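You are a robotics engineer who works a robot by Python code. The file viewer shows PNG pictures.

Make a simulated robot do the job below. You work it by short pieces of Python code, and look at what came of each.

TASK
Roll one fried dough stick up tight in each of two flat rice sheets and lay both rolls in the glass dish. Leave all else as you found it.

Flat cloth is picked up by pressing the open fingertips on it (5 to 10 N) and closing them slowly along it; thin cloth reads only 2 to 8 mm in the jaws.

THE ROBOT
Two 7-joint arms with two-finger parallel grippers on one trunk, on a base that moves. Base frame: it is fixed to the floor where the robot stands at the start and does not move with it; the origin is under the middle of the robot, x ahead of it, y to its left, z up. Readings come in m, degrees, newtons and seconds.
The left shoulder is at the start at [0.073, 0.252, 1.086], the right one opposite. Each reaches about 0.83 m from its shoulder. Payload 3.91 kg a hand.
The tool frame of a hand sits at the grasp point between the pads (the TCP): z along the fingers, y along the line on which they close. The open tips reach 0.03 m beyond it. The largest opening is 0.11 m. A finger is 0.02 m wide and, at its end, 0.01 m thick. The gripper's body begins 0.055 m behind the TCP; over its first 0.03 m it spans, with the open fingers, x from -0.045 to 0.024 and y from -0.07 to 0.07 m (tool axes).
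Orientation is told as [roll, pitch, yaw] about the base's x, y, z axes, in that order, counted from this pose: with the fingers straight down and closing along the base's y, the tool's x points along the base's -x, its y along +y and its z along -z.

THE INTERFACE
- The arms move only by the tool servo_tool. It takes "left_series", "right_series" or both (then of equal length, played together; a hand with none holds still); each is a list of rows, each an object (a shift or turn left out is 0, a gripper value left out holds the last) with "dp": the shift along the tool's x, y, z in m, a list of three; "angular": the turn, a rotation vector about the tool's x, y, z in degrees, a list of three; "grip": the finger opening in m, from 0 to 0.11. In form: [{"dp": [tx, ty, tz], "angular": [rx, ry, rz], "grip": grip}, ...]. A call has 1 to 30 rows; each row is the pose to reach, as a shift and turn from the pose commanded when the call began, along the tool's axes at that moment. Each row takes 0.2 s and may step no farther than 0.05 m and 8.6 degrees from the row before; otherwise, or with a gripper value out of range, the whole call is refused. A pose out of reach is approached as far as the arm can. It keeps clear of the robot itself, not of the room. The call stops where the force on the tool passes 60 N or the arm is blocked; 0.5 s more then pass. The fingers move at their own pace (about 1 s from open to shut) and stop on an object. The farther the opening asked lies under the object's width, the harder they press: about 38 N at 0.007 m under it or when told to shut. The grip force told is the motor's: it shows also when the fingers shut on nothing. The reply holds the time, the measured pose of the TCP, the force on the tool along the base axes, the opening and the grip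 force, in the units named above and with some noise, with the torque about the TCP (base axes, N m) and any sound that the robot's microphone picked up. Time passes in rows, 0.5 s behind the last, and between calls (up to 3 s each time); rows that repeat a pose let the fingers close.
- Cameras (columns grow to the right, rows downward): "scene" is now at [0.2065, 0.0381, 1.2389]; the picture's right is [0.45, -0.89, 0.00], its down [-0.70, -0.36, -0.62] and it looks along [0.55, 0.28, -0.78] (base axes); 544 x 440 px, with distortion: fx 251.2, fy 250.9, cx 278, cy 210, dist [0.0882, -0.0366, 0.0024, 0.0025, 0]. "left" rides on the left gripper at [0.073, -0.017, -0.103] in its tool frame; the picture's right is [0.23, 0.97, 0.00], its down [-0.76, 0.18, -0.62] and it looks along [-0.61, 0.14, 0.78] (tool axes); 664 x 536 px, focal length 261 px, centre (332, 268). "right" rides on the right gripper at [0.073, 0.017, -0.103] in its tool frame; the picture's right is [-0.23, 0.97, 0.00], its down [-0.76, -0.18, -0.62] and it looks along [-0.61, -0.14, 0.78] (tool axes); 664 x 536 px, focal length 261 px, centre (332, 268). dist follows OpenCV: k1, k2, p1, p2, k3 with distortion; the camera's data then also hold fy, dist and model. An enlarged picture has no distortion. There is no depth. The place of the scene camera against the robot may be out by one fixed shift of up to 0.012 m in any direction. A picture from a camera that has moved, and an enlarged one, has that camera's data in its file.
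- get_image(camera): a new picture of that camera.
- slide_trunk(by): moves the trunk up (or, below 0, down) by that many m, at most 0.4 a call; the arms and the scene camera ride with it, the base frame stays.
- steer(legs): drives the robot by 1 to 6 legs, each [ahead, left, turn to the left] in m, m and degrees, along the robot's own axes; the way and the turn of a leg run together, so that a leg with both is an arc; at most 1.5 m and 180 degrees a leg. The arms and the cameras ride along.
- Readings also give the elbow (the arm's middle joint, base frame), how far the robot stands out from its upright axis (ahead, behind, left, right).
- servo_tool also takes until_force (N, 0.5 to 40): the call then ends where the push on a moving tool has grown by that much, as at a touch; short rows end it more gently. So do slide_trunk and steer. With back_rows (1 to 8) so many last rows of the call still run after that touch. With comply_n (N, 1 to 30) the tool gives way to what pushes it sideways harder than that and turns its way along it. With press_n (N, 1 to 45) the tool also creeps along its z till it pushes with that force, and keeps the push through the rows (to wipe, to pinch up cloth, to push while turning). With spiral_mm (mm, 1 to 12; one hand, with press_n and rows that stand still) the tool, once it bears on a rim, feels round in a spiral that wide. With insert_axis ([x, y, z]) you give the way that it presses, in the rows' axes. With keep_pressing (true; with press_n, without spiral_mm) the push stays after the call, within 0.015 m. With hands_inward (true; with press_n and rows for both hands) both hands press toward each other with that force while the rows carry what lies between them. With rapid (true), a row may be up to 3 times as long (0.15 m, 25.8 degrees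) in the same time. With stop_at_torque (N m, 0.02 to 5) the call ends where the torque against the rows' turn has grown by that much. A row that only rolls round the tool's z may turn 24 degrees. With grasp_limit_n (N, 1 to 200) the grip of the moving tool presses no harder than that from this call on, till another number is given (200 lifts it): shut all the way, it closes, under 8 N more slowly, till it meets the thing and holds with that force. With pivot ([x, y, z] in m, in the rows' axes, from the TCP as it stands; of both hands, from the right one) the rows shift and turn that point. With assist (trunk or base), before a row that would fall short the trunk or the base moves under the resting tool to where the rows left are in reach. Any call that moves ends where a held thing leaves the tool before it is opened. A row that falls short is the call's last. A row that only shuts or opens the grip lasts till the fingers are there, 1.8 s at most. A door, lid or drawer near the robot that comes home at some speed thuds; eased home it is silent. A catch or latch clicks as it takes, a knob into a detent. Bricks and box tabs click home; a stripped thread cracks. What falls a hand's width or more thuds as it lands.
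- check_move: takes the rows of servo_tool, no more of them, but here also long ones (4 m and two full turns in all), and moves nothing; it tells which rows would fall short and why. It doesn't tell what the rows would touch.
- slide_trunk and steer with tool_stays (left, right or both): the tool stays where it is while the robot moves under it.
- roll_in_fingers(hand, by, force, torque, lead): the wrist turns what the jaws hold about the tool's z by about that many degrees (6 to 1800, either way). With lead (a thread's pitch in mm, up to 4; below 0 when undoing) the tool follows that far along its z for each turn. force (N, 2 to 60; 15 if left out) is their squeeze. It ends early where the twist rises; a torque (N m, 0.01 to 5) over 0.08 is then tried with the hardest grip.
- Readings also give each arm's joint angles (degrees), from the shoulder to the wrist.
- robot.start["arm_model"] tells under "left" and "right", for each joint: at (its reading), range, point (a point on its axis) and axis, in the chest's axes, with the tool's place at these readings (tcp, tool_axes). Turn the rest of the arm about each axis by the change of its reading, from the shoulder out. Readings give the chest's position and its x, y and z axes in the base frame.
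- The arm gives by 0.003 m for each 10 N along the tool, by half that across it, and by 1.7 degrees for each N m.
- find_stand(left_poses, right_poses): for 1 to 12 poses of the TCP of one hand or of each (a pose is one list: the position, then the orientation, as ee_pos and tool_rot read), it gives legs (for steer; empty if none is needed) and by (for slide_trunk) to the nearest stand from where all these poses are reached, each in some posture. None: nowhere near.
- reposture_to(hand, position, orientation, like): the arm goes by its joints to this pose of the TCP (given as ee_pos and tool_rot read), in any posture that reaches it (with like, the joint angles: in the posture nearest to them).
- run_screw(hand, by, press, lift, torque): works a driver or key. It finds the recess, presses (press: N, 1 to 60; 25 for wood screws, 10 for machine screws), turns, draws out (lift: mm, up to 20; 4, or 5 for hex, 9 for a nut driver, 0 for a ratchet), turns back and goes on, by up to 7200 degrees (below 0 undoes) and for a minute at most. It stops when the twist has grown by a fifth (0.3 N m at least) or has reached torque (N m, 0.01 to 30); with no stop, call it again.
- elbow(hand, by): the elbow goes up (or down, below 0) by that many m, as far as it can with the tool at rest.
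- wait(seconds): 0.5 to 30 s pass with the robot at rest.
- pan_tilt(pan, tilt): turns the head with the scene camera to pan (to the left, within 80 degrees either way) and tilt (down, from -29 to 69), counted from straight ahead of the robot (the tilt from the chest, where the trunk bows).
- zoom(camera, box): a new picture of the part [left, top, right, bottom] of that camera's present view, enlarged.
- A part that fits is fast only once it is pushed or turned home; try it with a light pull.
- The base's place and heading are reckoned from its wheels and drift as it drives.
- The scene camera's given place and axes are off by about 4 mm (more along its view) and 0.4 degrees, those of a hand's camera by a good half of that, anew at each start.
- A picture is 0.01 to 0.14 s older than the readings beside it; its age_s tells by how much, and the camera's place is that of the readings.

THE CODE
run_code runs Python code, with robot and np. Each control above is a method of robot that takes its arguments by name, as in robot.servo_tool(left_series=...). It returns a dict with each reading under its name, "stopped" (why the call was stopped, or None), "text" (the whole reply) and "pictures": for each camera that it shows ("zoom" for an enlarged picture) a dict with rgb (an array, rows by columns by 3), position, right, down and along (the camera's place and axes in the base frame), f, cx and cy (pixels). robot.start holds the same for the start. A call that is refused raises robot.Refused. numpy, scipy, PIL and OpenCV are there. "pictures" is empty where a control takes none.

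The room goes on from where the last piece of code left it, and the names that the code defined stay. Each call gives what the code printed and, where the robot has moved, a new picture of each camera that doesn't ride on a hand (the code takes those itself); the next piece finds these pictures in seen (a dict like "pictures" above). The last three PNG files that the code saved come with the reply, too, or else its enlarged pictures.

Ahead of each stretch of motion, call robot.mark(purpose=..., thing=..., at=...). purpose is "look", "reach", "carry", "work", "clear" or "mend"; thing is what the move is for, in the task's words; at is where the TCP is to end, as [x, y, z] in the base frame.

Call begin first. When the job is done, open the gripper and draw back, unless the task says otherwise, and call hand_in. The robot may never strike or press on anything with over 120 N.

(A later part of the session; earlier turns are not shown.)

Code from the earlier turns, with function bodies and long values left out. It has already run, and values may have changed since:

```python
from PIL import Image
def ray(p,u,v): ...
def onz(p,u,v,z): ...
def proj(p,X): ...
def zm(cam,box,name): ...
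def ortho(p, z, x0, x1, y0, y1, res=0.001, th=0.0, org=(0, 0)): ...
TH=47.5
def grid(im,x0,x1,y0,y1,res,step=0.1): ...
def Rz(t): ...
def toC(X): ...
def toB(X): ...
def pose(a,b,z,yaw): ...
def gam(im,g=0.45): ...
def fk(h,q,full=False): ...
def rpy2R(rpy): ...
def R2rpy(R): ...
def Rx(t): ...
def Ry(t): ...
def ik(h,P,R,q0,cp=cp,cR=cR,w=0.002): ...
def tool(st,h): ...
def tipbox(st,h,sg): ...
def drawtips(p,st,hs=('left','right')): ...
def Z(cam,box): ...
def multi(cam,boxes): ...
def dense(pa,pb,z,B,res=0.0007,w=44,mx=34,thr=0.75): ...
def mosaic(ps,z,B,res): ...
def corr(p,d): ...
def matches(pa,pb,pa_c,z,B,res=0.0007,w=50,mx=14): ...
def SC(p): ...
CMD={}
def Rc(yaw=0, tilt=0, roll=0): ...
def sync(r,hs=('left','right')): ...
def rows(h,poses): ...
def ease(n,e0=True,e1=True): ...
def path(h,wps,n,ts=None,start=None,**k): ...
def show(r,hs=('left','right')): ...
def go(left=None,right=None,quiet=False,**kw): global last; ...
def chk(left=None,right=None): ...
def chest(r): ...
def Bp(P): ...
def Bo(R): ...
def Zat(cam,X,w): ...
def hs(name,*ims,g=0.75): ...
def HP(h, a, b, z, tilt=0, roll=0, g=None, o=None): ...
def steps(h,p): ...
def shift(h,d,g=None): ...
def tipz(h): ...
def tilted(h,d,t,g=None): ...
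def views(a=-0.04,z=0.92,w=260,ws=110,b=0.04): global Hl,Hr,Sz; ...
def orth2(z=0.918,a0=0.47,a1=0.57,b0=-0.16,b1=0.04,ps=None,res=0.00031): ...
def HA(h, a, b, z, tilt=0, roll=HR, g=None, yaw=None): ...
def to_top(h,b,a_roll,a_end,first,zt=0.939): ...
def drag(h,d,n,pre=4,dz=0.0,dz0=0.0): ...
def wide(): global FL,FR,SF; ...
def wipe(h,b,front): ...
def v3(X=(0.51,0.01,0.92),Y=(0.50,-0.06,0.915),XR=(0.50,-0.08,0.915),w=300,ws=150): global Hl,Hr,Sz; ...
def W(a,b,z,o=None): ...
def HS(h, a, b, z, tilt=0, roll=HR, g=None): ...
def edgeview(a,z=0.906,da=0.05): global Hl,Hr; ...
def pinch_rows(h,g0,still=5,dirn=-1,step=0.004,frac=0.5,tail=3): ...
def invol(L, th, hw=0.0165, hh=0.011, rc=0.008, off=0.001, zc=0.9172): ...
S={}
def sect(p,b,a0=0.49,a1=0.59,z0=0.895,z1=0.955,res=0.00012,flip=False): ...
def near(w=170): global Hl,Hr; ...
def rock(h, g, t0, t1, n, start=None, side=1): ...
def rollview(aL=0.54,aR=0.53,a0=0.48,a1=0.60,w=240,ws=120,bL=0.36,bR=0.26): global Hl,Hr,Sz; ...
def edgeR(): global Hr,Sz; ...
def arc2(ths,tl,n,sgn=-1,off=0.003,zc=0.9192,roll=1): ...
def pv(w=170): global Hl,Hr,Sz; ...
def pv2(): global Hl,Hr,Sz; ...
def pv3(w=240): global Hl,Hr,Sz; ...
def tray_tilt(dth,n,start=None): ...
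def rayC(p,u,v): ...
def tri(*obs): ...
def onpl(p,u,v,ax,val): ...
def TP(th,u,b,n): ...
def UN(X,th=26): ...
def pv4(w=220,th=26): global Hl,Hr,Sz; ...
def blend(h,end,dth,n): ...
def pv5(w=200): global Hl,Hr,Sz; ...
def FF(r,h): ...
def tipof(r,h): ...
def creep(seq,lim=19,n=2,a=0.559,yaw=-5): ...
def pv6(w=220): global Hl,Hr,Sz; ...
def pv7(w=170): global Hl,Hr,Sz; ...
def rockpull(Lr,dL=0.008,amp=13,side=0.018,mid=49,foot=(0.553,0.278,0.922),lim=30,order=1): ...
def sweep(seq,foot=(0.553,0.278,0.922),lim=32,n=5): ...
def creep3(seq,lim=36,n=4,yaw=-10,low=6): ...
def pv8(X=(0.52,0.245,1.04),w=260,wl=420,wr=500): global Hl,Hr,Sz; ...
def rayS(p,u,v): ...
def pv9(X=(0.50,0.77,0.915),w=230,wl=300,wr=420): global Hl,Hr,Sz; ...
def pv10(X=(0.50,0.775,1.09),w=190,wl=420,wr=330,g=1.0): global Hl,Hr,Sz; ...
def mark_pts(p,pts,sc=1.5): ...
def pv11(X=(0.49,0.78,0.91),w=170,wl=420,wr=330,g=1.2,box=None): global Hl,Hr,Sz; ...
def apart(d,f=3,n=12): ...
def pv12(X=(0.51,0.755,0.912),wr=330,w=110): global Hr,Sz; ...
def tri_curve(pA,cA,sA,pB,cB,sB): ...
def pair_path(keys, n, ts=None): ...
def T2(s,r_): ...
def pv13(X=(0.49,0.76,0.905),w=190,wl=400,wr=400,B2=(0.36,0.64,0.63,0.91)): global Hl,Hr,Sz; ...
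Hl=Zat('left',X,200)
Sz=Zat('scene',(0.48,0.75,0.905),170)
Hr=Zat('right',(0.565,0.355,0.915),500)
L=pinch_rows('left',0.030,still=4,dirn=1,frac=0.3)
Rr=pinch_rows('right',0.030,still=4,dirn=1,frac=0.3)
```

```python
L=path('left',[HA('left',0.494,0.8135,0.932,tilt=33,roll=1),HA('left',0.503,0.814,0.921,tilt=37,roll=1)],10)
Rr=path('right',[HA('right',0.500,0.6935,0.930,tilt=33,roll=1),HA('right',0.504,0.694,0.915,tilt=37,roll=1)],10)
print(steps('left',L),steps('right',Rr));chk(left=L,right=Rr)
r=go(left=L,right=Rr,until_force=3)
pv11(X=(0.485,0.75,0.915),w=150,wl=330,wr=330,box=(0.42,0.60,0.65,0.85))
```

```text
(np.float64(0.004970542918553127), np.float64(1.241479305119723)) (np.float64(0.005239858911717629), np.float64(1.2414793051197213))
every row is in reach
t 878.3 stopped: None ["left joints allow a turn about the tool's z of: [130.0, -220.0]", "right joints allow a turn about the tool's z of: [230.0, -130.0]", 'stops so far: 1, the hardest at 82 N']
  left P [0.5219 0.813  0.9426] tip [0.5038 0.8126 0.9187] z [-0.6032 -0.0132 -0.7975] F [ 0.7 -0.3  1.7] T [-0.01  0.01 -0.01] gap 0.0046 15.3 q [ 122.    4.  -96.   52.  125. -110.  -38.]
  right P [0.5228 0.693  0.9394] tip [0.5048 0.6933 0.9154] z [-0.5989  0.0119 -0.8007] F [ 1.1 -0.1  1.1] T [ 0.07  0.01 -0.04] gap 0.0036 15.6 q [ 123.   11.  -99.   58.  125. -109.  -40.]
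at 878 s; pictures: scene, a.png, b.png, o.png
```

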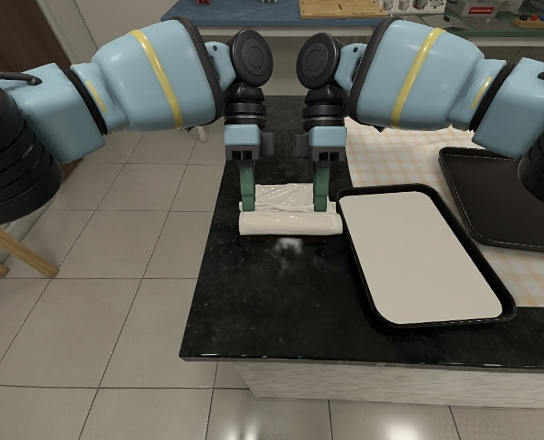

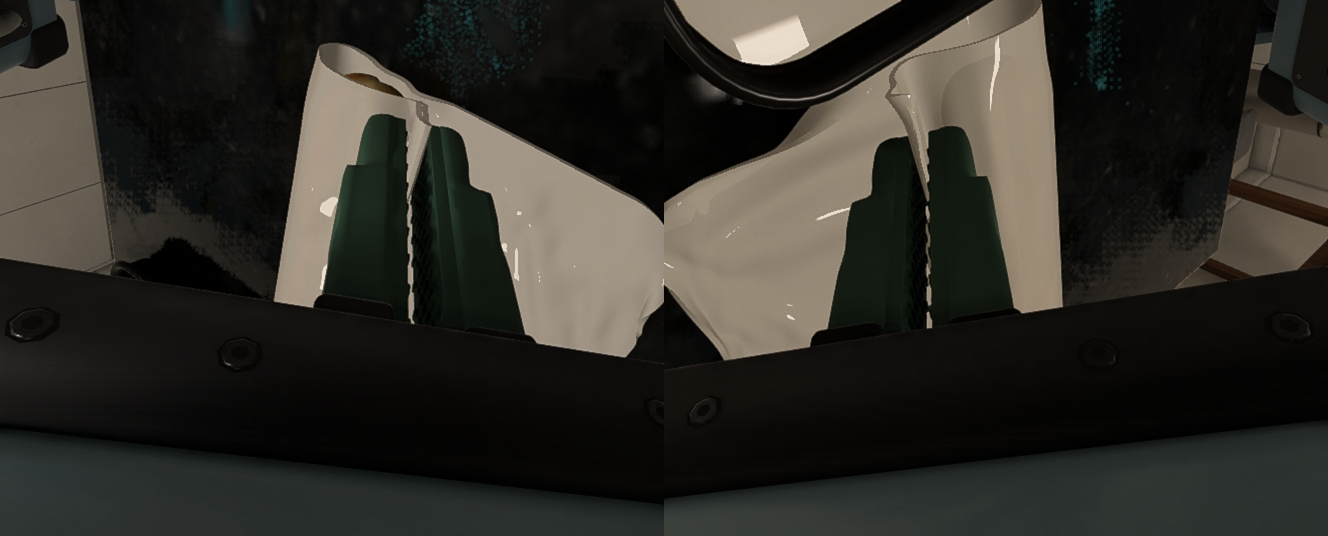

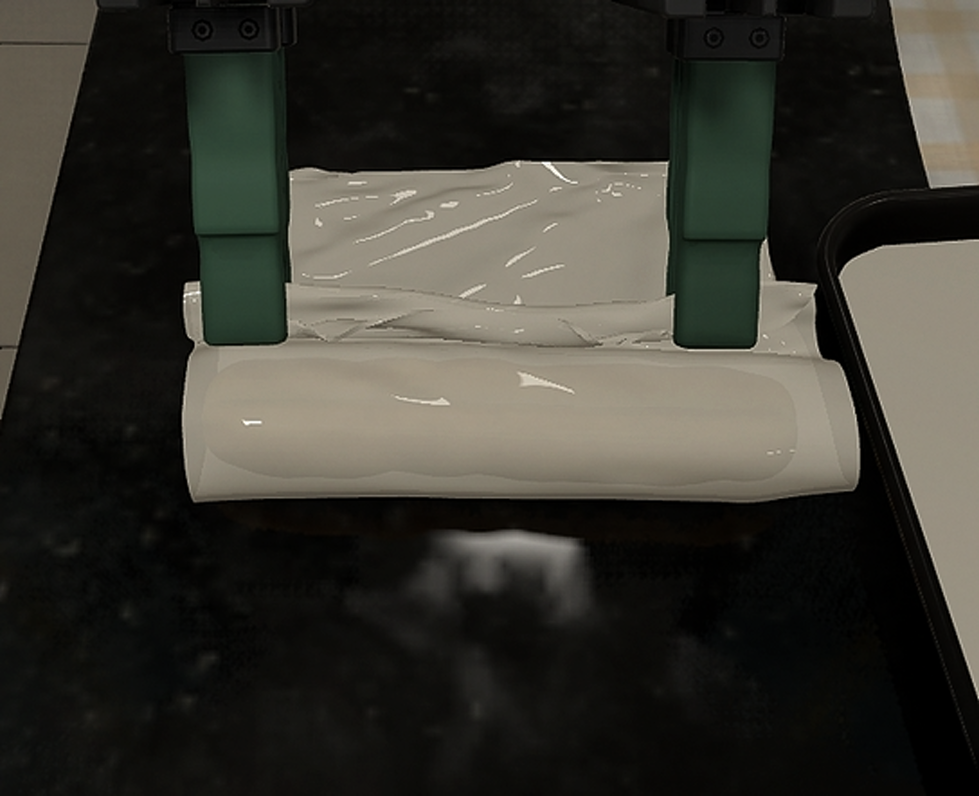

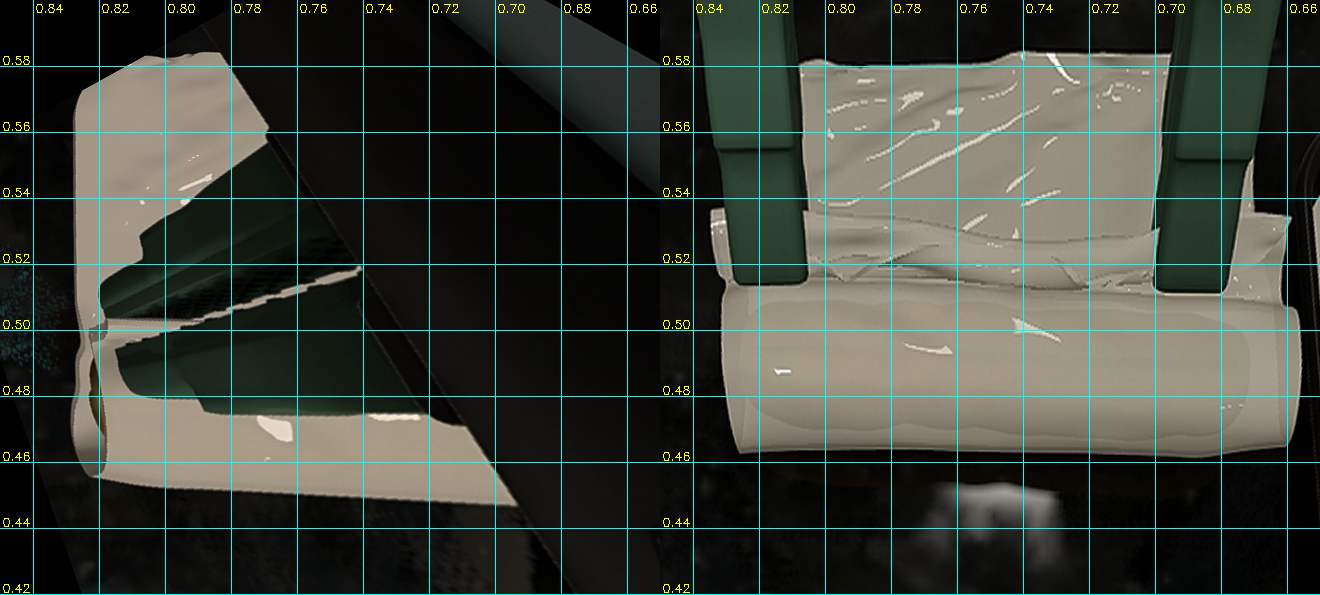

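```python
robot.mark(purpose='reach',thing='rice sheet',at=Bp((0.576,0.75,0.957)))
for h,b in (('left',0.804),('right',0.694)):
    P,R,_=CMD[h];y=R[:,1]*np.sign(R[0,1])
    p1=(P+0.002*y+np.array([0,0,0.001]),R,0.0115)
    S[h]=[(P+0.001*y,R,0.009),p1,p1]+path(h,[(p1[0]-0.026*R[:,2],R,0.013),HA(h,0.552,b,0.945,tilt=20,roll=1,g=0.02),HA(h,0.576,b,0.927,tilt=3.3,roll=1,g=0.026)],18,start=p1)
print(steps('left',S['left']),steps('right',S['right']));chk(left=S['left'],right=S['right'])
r=go(left=S['left'],right=S['right'])
pv11(X=(0.53,0.75,0.91),w=150,wl=400,wr=400,box=(0.42,0.62,0.65,0.85))
B2=(0.45,0.61,0.66,0.84);res=0.18/440
Image.fromarray(np.hstack([grid(gam(ortho(p,0.904,*B2,res,TH),1.2),*B2,res,0.02) for p in (Hl,Sz,Hr)])).save('o.png')
```

```text
(np.float64(0.009003796516966317), np.float64(3.9707540872980496)) (np.float64(0.0091622404191896), np.float64(3.970754087298044))
every row is in reach
t 883.5 stopped: None ["left joints allow a turn about the tool's z of: [140.0, -220.0]", "right joints allow a turn about the tool's z of: [220.0, -140.0]", 'stops so far: 1, the hardest at 82 N']
  left P [0.5785 0.8043 0.9552] tip [0.5766 0.8038 0.9253] z [-0.0629 -0.0169 -0.9979] F [-0.3  0.6 -0.3] T [-0.01  0.02  0.  ] gap 0.0258 0.1 q [131.   9. -99.  68. 106. -88. -33.]
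  right P [0.5789 0.6927 0.9565] tip [0.5772 0.693  0.9266] z [-0.0576  0.0085 -0.9983] F [-1.2 -0.3 -0.1] T [ 0.    0.   -0.05] gap 0.0256 0.1 q [ 132.   17. -101.   75.  106.  -88.  -34.]
at 884 s; pictures: scene, a.png, b.png, o.png
```

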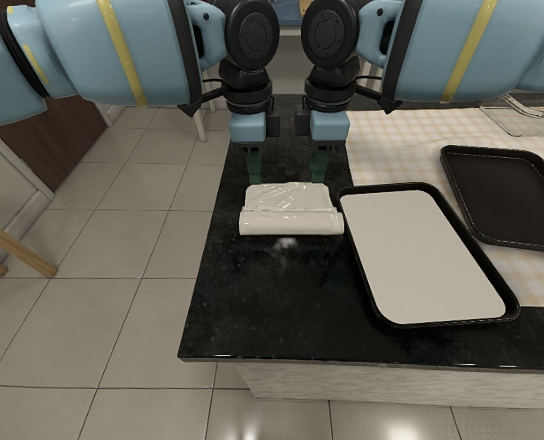

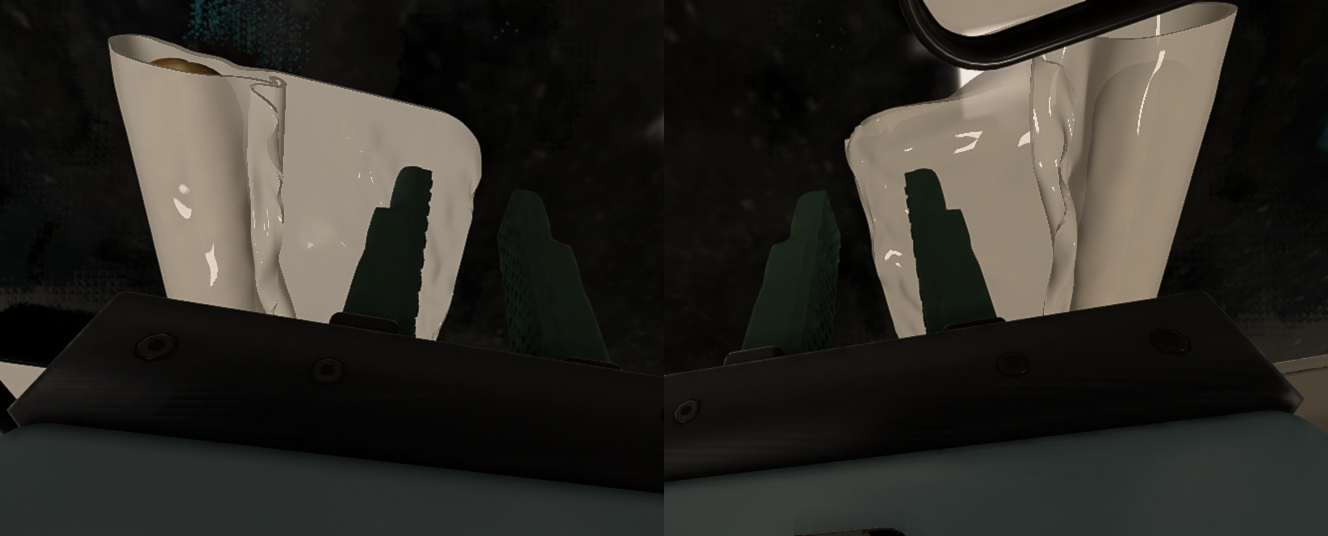

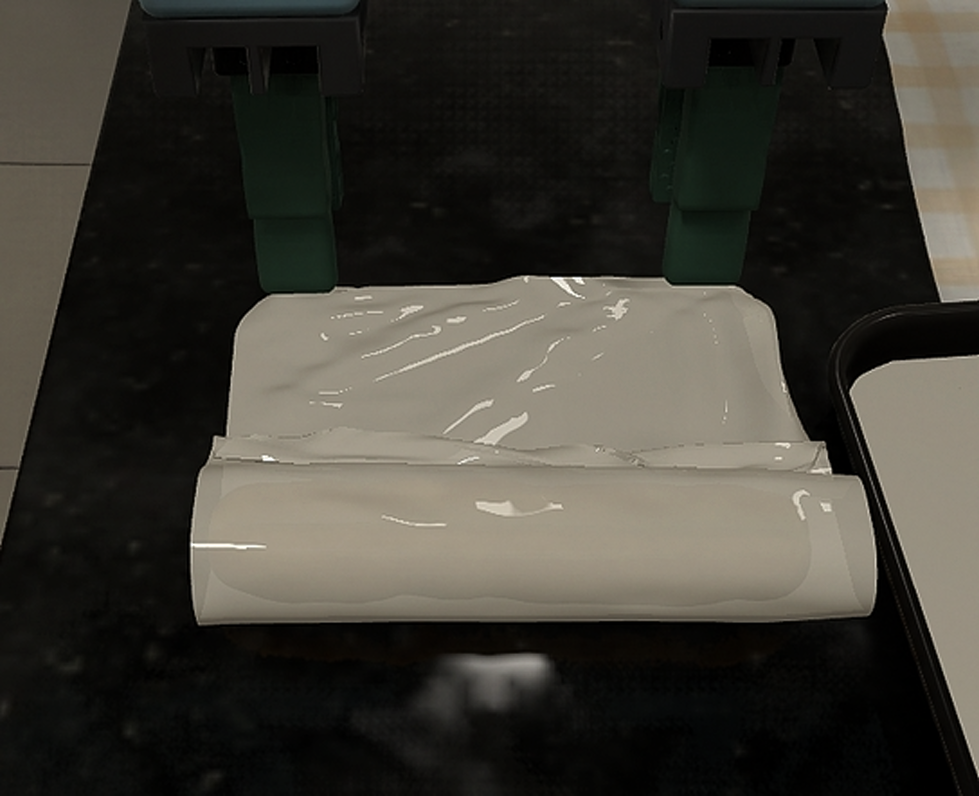

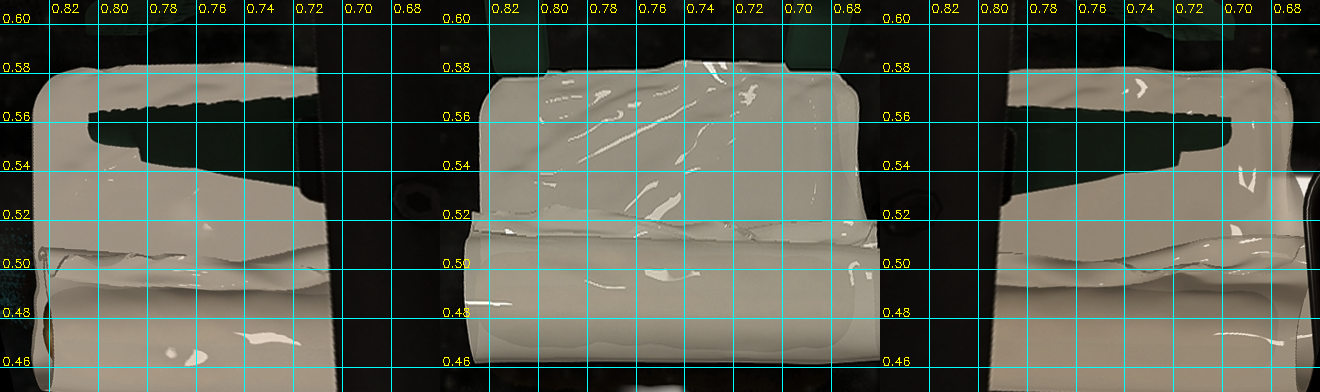

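```python
L=path('left',[HA('left',0.5728,0.803,0.9035,tilt=3.3,roll=0.5,g=0.026)],7)
Rr=path('right',[HA('right',0.5728,0.694,0.9025,tilt=3.3,roll=0.5,g=0.026)],7)
chk(left=L,right=Rr);r=go(left=L,right=Rr,until_force=5)
Hl=Zat('left',(0.575,0.80,0.905),200);Hr=Zat('right',(0.575,0.695,0.905),200);hs('a.png',Hl,Hr,g=1.2)
```

```text
every row is in reach
t 885.4 stopped: None ["left joints allow a turn about the tool's z of: [140.0, -210.0]", "right joints allow a turn about the tool's z of: [150.0, -140.0]", 'stops so far: 1, the hardest at 82 N']
  left P [0.5748 0.8033 0.9312] tip [0.573  0.803  0.9013] z [-0.0611 -0.0101 -0.9981] F [ 0.3 -0.3  2.1] T [ 0.05 -0.08  0.02] gap 0.0258 0.0 q [ 130.    9. -101.   69.  106.  -86.  -32.]
  right P [0.5763 0.6935 0.9319] tip [0.5745 0.6938 0.902 ] z [-0.0593  0.0085 -0.9982] F [-0.3 -0.8 -0.9] T [-0.01  0.02  0.02] gap 0.0256 0.1 q [ 131.   17. -103.   76.  106.  -85.  -34.]
at 885 s; pictures: scene, a.png
```

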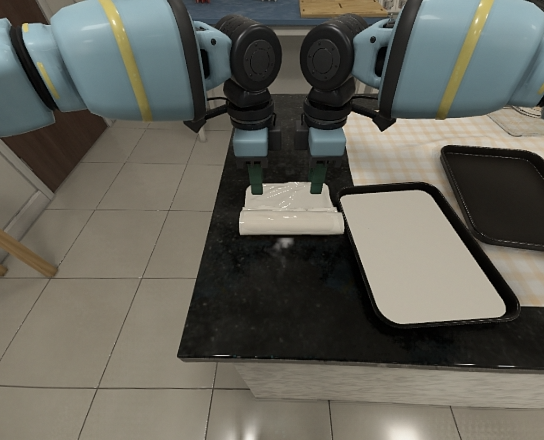

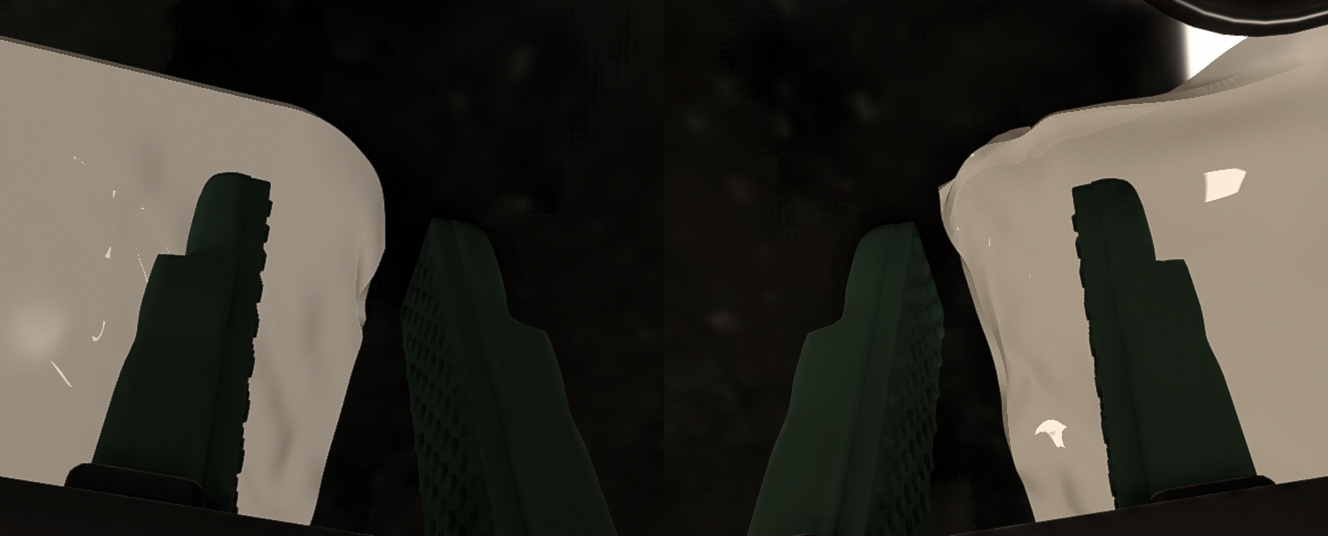

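```python
L=pinch_rows('left',0.026,still=4,dirn=-1,frac=0.3);Rr=pinch_rows('right',0.026,still=4,dirn=-1,frac=0.3)
r=go(left=L,right=Rr,press_n=6)
pv11(X=(0.53,0.75,0.91),w=150,wl=400,wr=400,box=(0.42,0.62,0.65,0.85))
```

```text
t 888.1 stopped: None ["left joints allow a turn about the tool's z of: [140.0, -150.0]", "right joints allow a turn about the tool's z of: [220.0, -140.0]", 'stops so far: 1, the hardest at 82 N']
  left P [0.5683 0.8019 0.9301] tip [0.5665 0.8016 0.9002] z [-0.0576 -0.0105 -0.9983] F [0.3 2.  7. ] T [ 0.03 -0.02 -0.01] gap 0.0038 16.6 q [ 130.   10. -101.   72.  105.  -85.  -30.]
  right P [0.5698 0.6933 0.9321] tip [0.5682 0.6935 0.9021] z [-0.0523  0.0069 -0.9986] F [ 0.5 -0.1  5.3] T [-0.04  0.03  0.  ] gap 0.0042 16.7 q [ 131.   18. -103.   78.  105.  -84.  -32.]
at 888 s; pictures: scene, a.png, b.png, o.png
```

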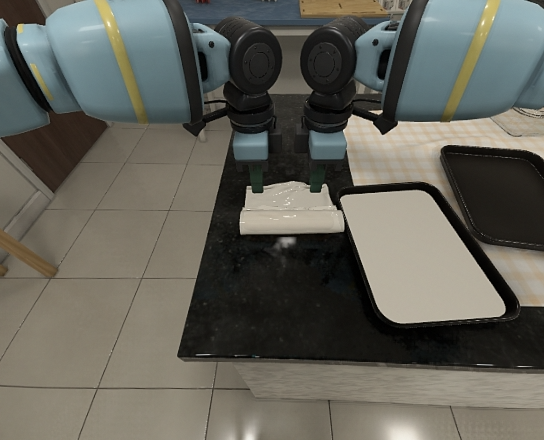

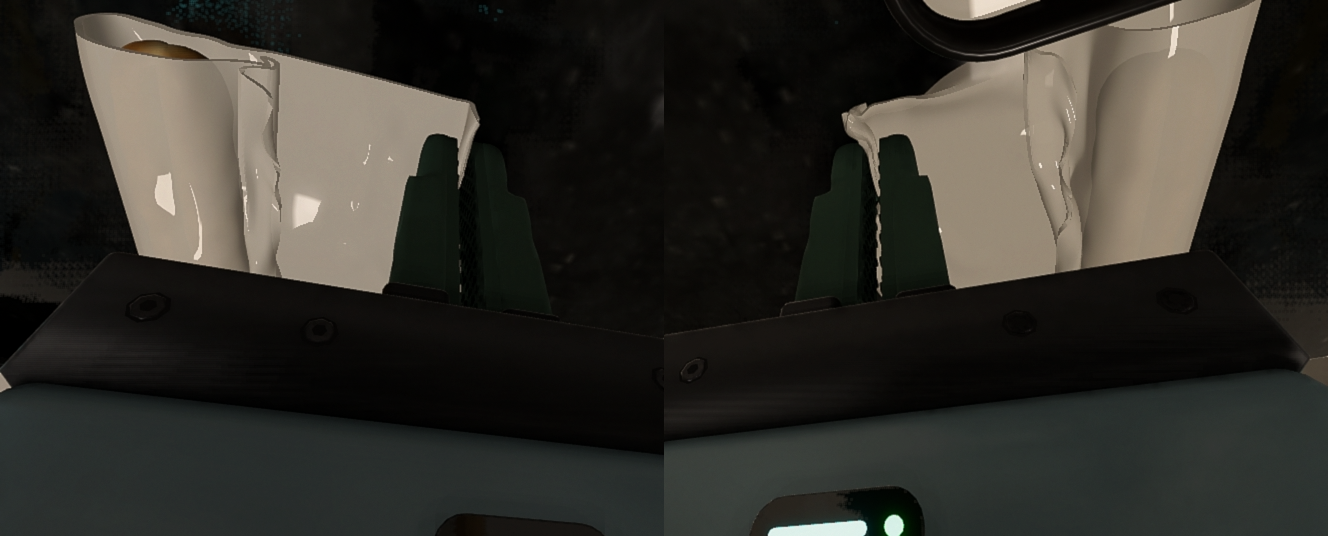

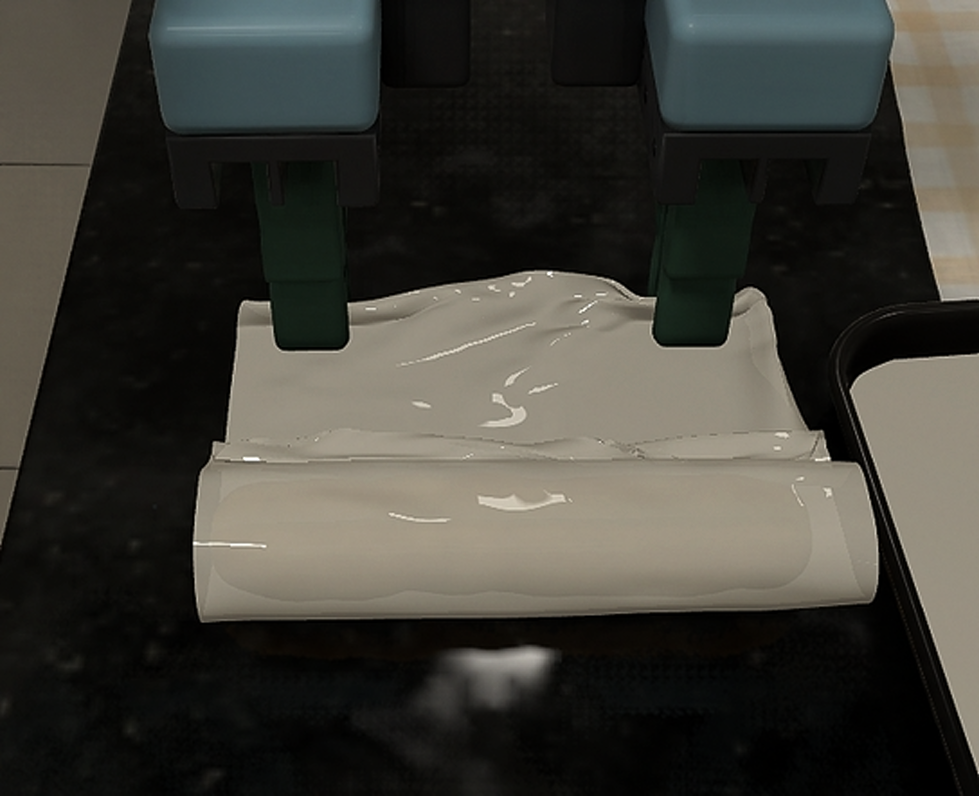

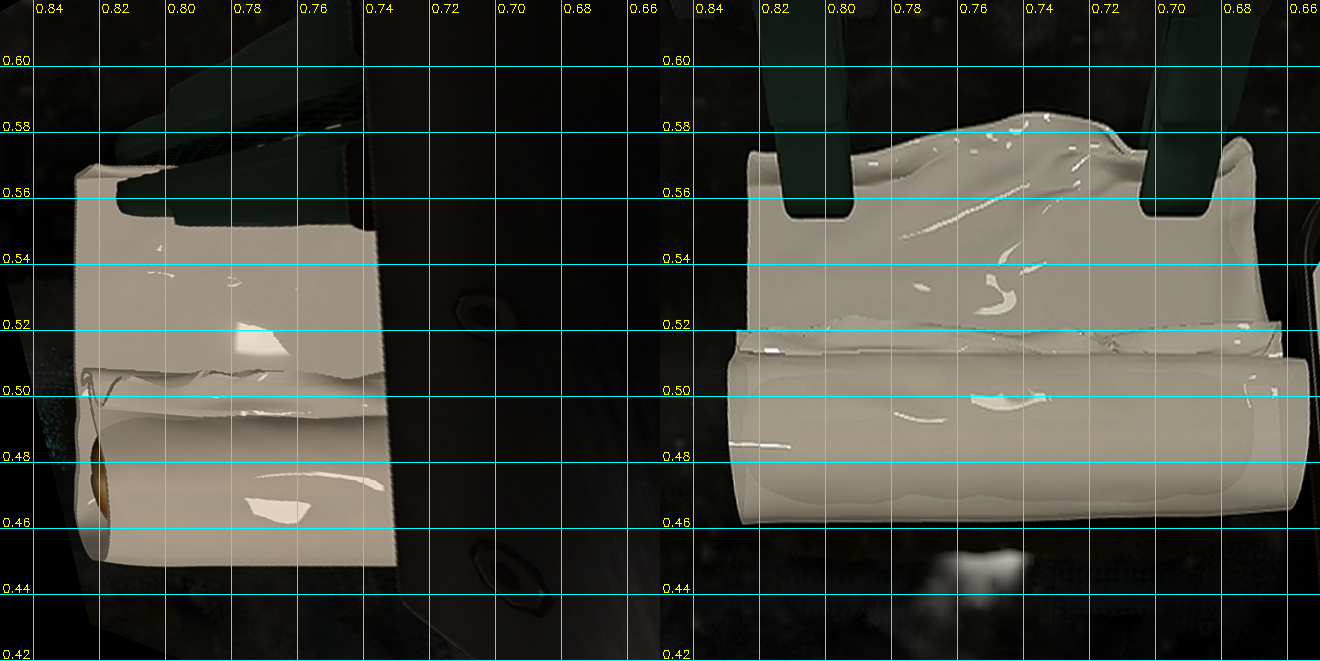

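```python
C={'left':(0.482,0.809),'right':(0.481,0.695)};LL={'left':0.077,'right':0.078}
robot.mark(purpose='work',thing='rice sheet',at=Bp((0.445,0.752,0.965)))
arc2([15,40,70,100,130,158],[2,-2,-8,-15,-22,-28],24,sgn=1,off=0.0035,zc=0.9155,roll=1)
r=go(left=S['left'],right=S['right'])
pv11(X=(0.475,0.75,0.915),w=150,wl=330,wr=330,box=(0.42,0.58,0.65,0.85))
```

```text
left end [0.4584 0.809  0.9439]
right end [0.4565 0.695  0.9443]
(np.float64(0.011024481240441945), np.float64(2.3998655865855563)) (np.float64(0.01098267284073304), np.float64(2.38737645232431))
every row is in reach
t 893.4 stopped: None ["left joints allow a turn about the tool's z of: [190.0, -160.0]", "right joints allow a turn about the tool's z of: [170.0, -190.0]", 'stops so far: 1, the hardest at 82 N']
  left P [0.4444 0.8109 0.9689] tip [0.4585 0.8104 0.9424] z [ 0.4678 -0.015  -0.8837] F [ 1.  -0.4 -0.5] T [-0.01  0.04 -0.03] gap 0.0036 16.6 q [ 144.   19. -105.  124.   77.  -78.   16.]
  right P [0.4418 0.6942 0.9681] tip [0.4558 0.6946 0.9415] z [ 0.4648  0.0141 -0.8853] F [0.2 0.4 0.3] T [ 0.02  0.05 -0.01] gap 0.0036 15.8 q [ 144.   28. -106.  129.   76.  -77.   14.]
at 893 s; pictures: scene, a.png, b.png, o.png
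```

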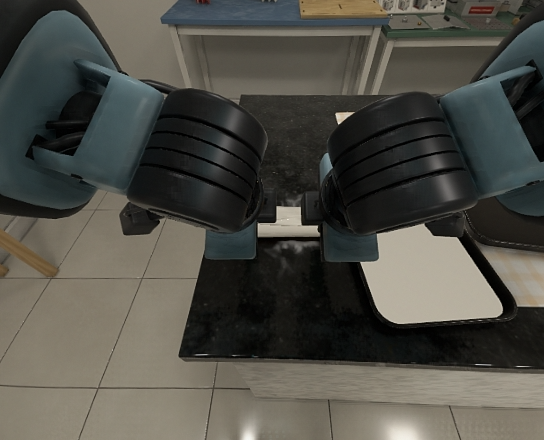

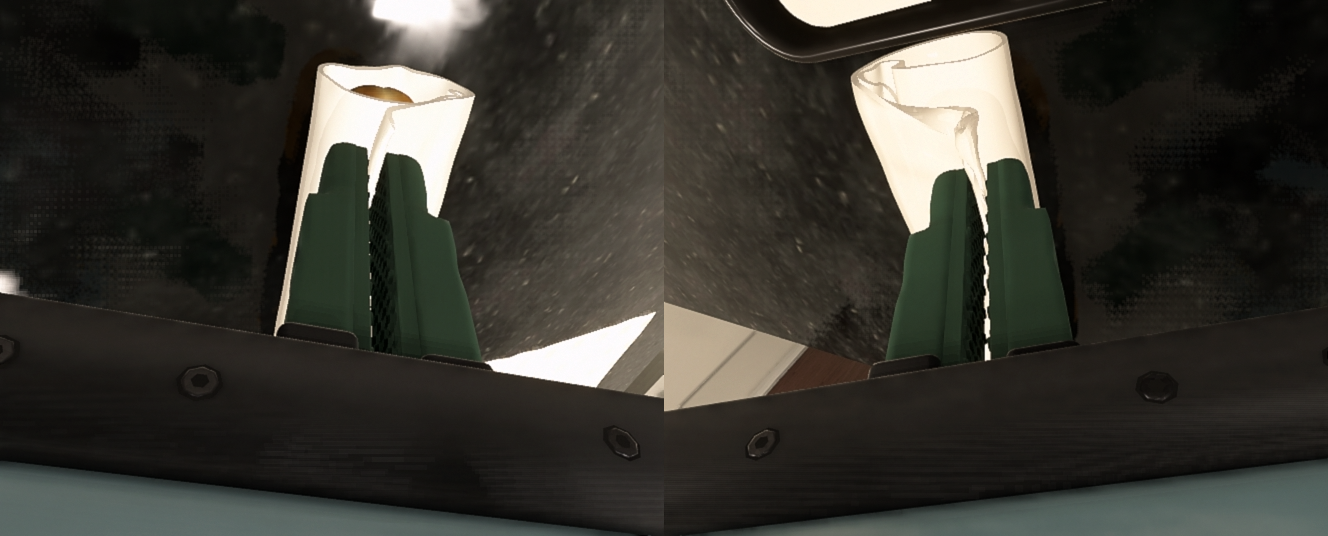

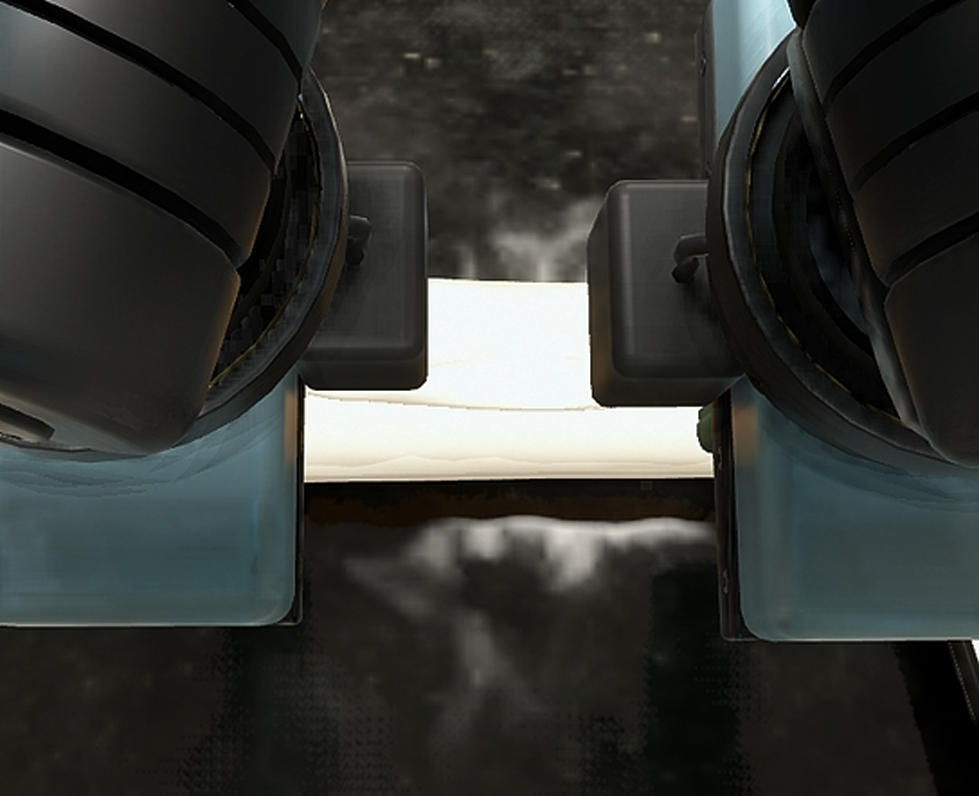

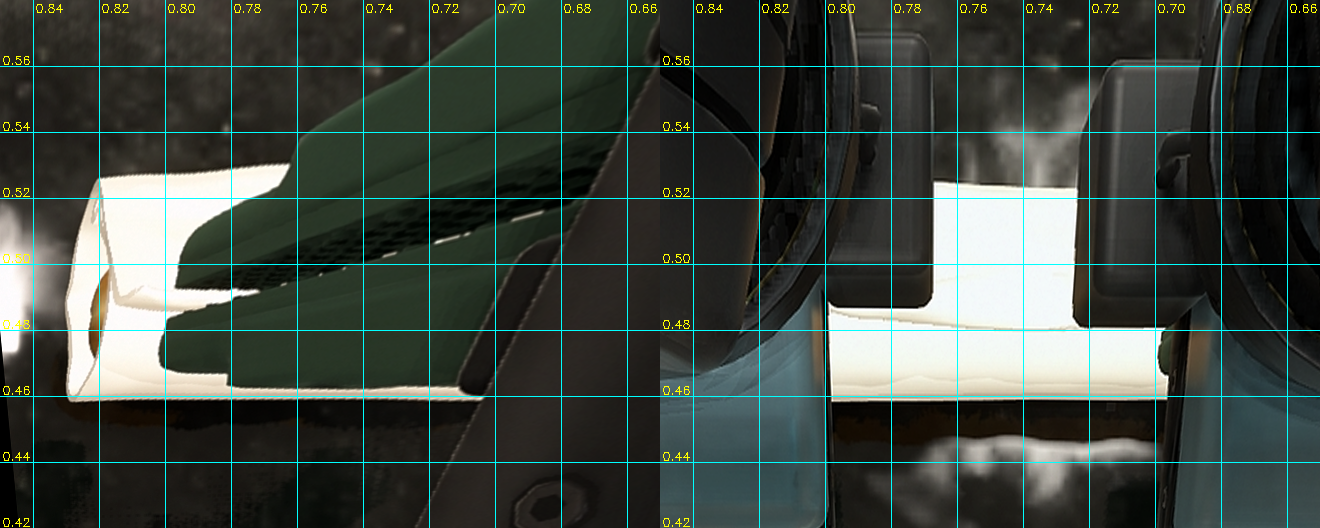

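```python
L=path('left',[HA('left',0.447,0.810,0.933,tilt=-31,roll=1),HA('left',0.440,0.810,0.920,tilt=-33,roll=1)],8)
Rr=path('right',[HA('right',0.446,0.696,0.933,tilt=-31,roll=1),HA('right',0.440,0.696,0.920,tilt=-33,roll=1)],8)
print(steps('left',L),steps('right',Rr));chk(left=L,right=Rr)
r=go(left=L,right=Rr,until_force=3)
pv11(X=(0.47,0.75,0.915),w=150,wl=330,wr=330,box=(0.41,0.55,0.65,0.85))
hs('a.png',Zat('left',(0.465,0.815,0.915),200),Zat('right',(0.465,0.685,0.915),200),g=2.0)
```

```text
(np.float64(0.005721192389897262), np.float64(0.991476088405149)) (np.float64(0.005570396592118574), np.float64(0.9883284049761649))
every row is in reach
t 895.4 stopped: None ["left joints allow a turn about the tool's z of: [210.0, -160.0]", "right joints allow a turn about the tool's z of: [170.0, -210.0]", 'stops so far: 1, the hardest at 82 N']
  left P [0.4241 0.8123 0.9439] tip [0.4402 0.8117 0.9186] z [ 0.5356 -0.0207 -0.8442] F [ 0.2 -0.2 -0.5] T [ 0.04 -0.01  0.  ] gap 0.0036 17.2 q [ 142.   17. -108.  130.   68.  -80.   26.]
  right P [0.4224 0.6959 0.9426] tip [0.4387 0.6963 0.9174] z [ 0.5431  0.0135 -0.8396] F [0.  0.  1.3] T [-0.02 -0.02 -0.05] gap 0.0036 16.3 q [ 142.   25. -110.  135.   65.  -80.   24.]
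at 896 s; pictures: scene, b.png, o.png, a.png
```

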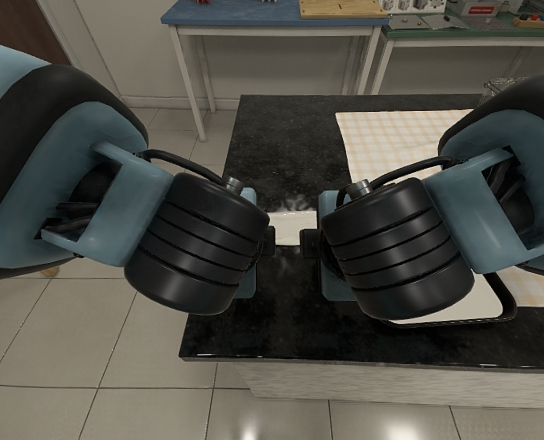

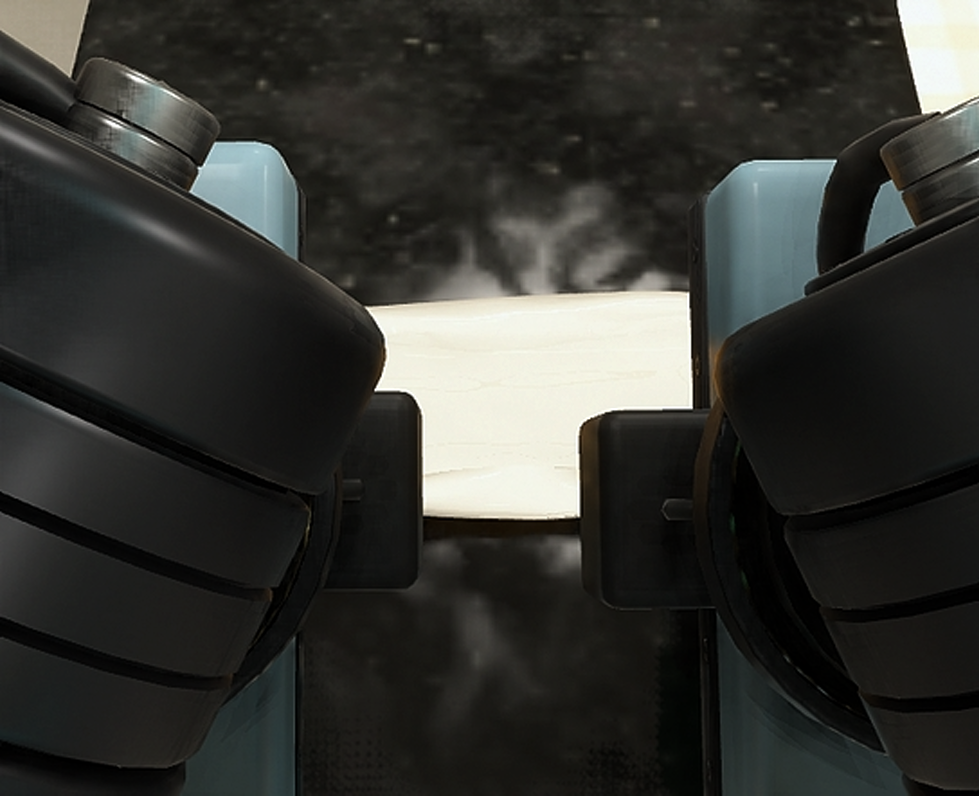

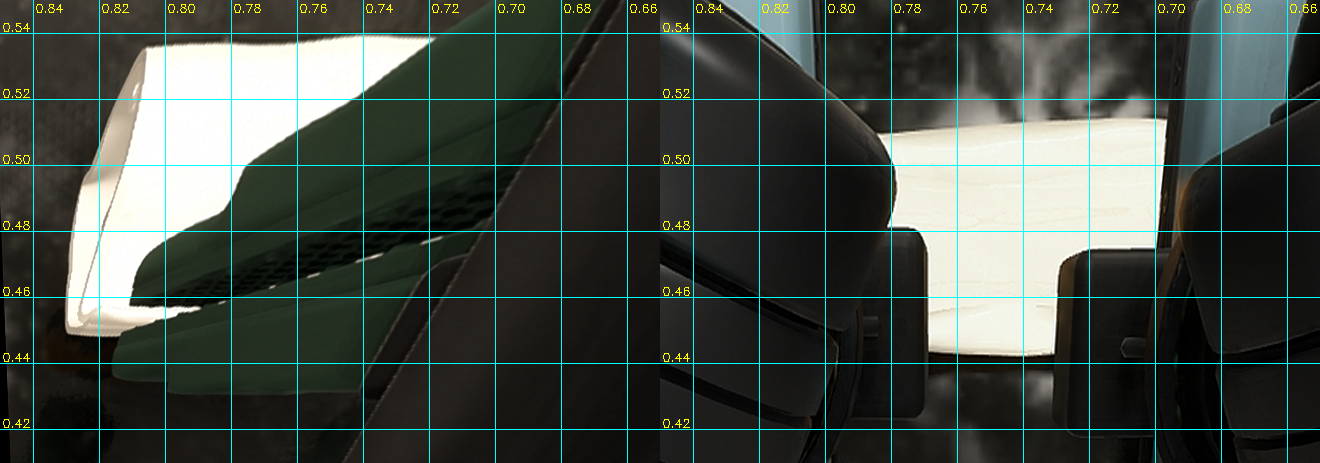

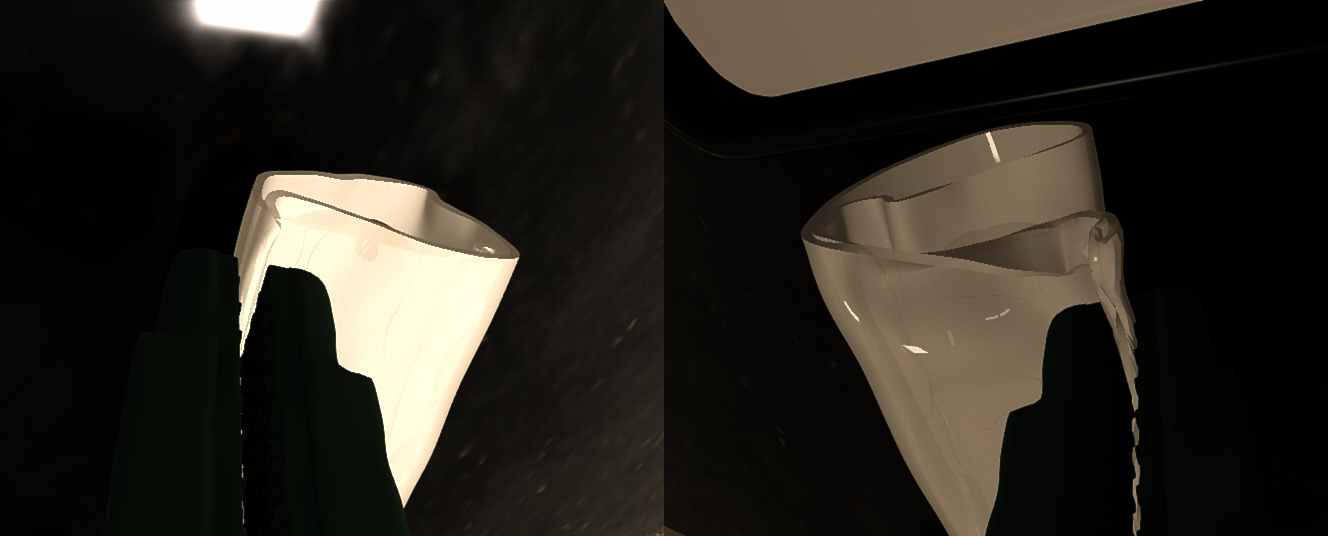

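```python
L=path('left',[HA('left',0.435,0.810,0.9135,tilt=-33,roll=1)],5)
Rr=path('right',[HA('right',0.435,0.696,0.9135,tilt=-33,roll=1)],5)
print(steps('left',L),steps('right',Rr));chk(left=L,right=Rr)
r=go(left=L,right=Rr,until_force=3)
pv11(X=(0.465,0.75,0.915),w=150,wl=330,wr=330,box=(0.41,0.55,0.65,0.85))
Hl=Zat('left',(0.46,0.815,0.915),200);Hr=Zat('right',(0.46,0.685,0.915),200)
hs('a.png',Hl,Hr,g=1.5)
```

```text
(np.float64(0.0022614573549613244), np.float64(4.9696166897867425e-17)) (np.float64(0.00226145735496127), np.float64(0.0))
every row is in reach
t 897.1 stopped: None ["left joints allow a turn about the tool's z of: [210.0, -160.0]", "right joints allow a turn about the tool's z of: [170.0, -210.0]", 'stops so far: 1, the hardest at 82 N']
  left P [0.4198 0.813  0.9381] tip [0.4361 0.8124 0.9129] z [ 0.5429 -0.0208 -0.8395] F [-0.6  0.1  0.5] T [-0.01  0.04 -0.02] gap 0.0036 16.9 q [ 141.   17. -109.  131.   66.  -80.   28.]
  right P [0.4183 0.696  0.9358] tip [0.4346 0.6963 0.9106] z [ 0.5416  0.0126 -0.8405] F [-0.4  0.3  0.1] T [-0.01  0.01  0.  ] gap 0.0036 16.1 q [ 141.   25. -110.  136.   64.  -80.   25.]
at 897 s; pictures: scene, b.png, o.png, a.png
```

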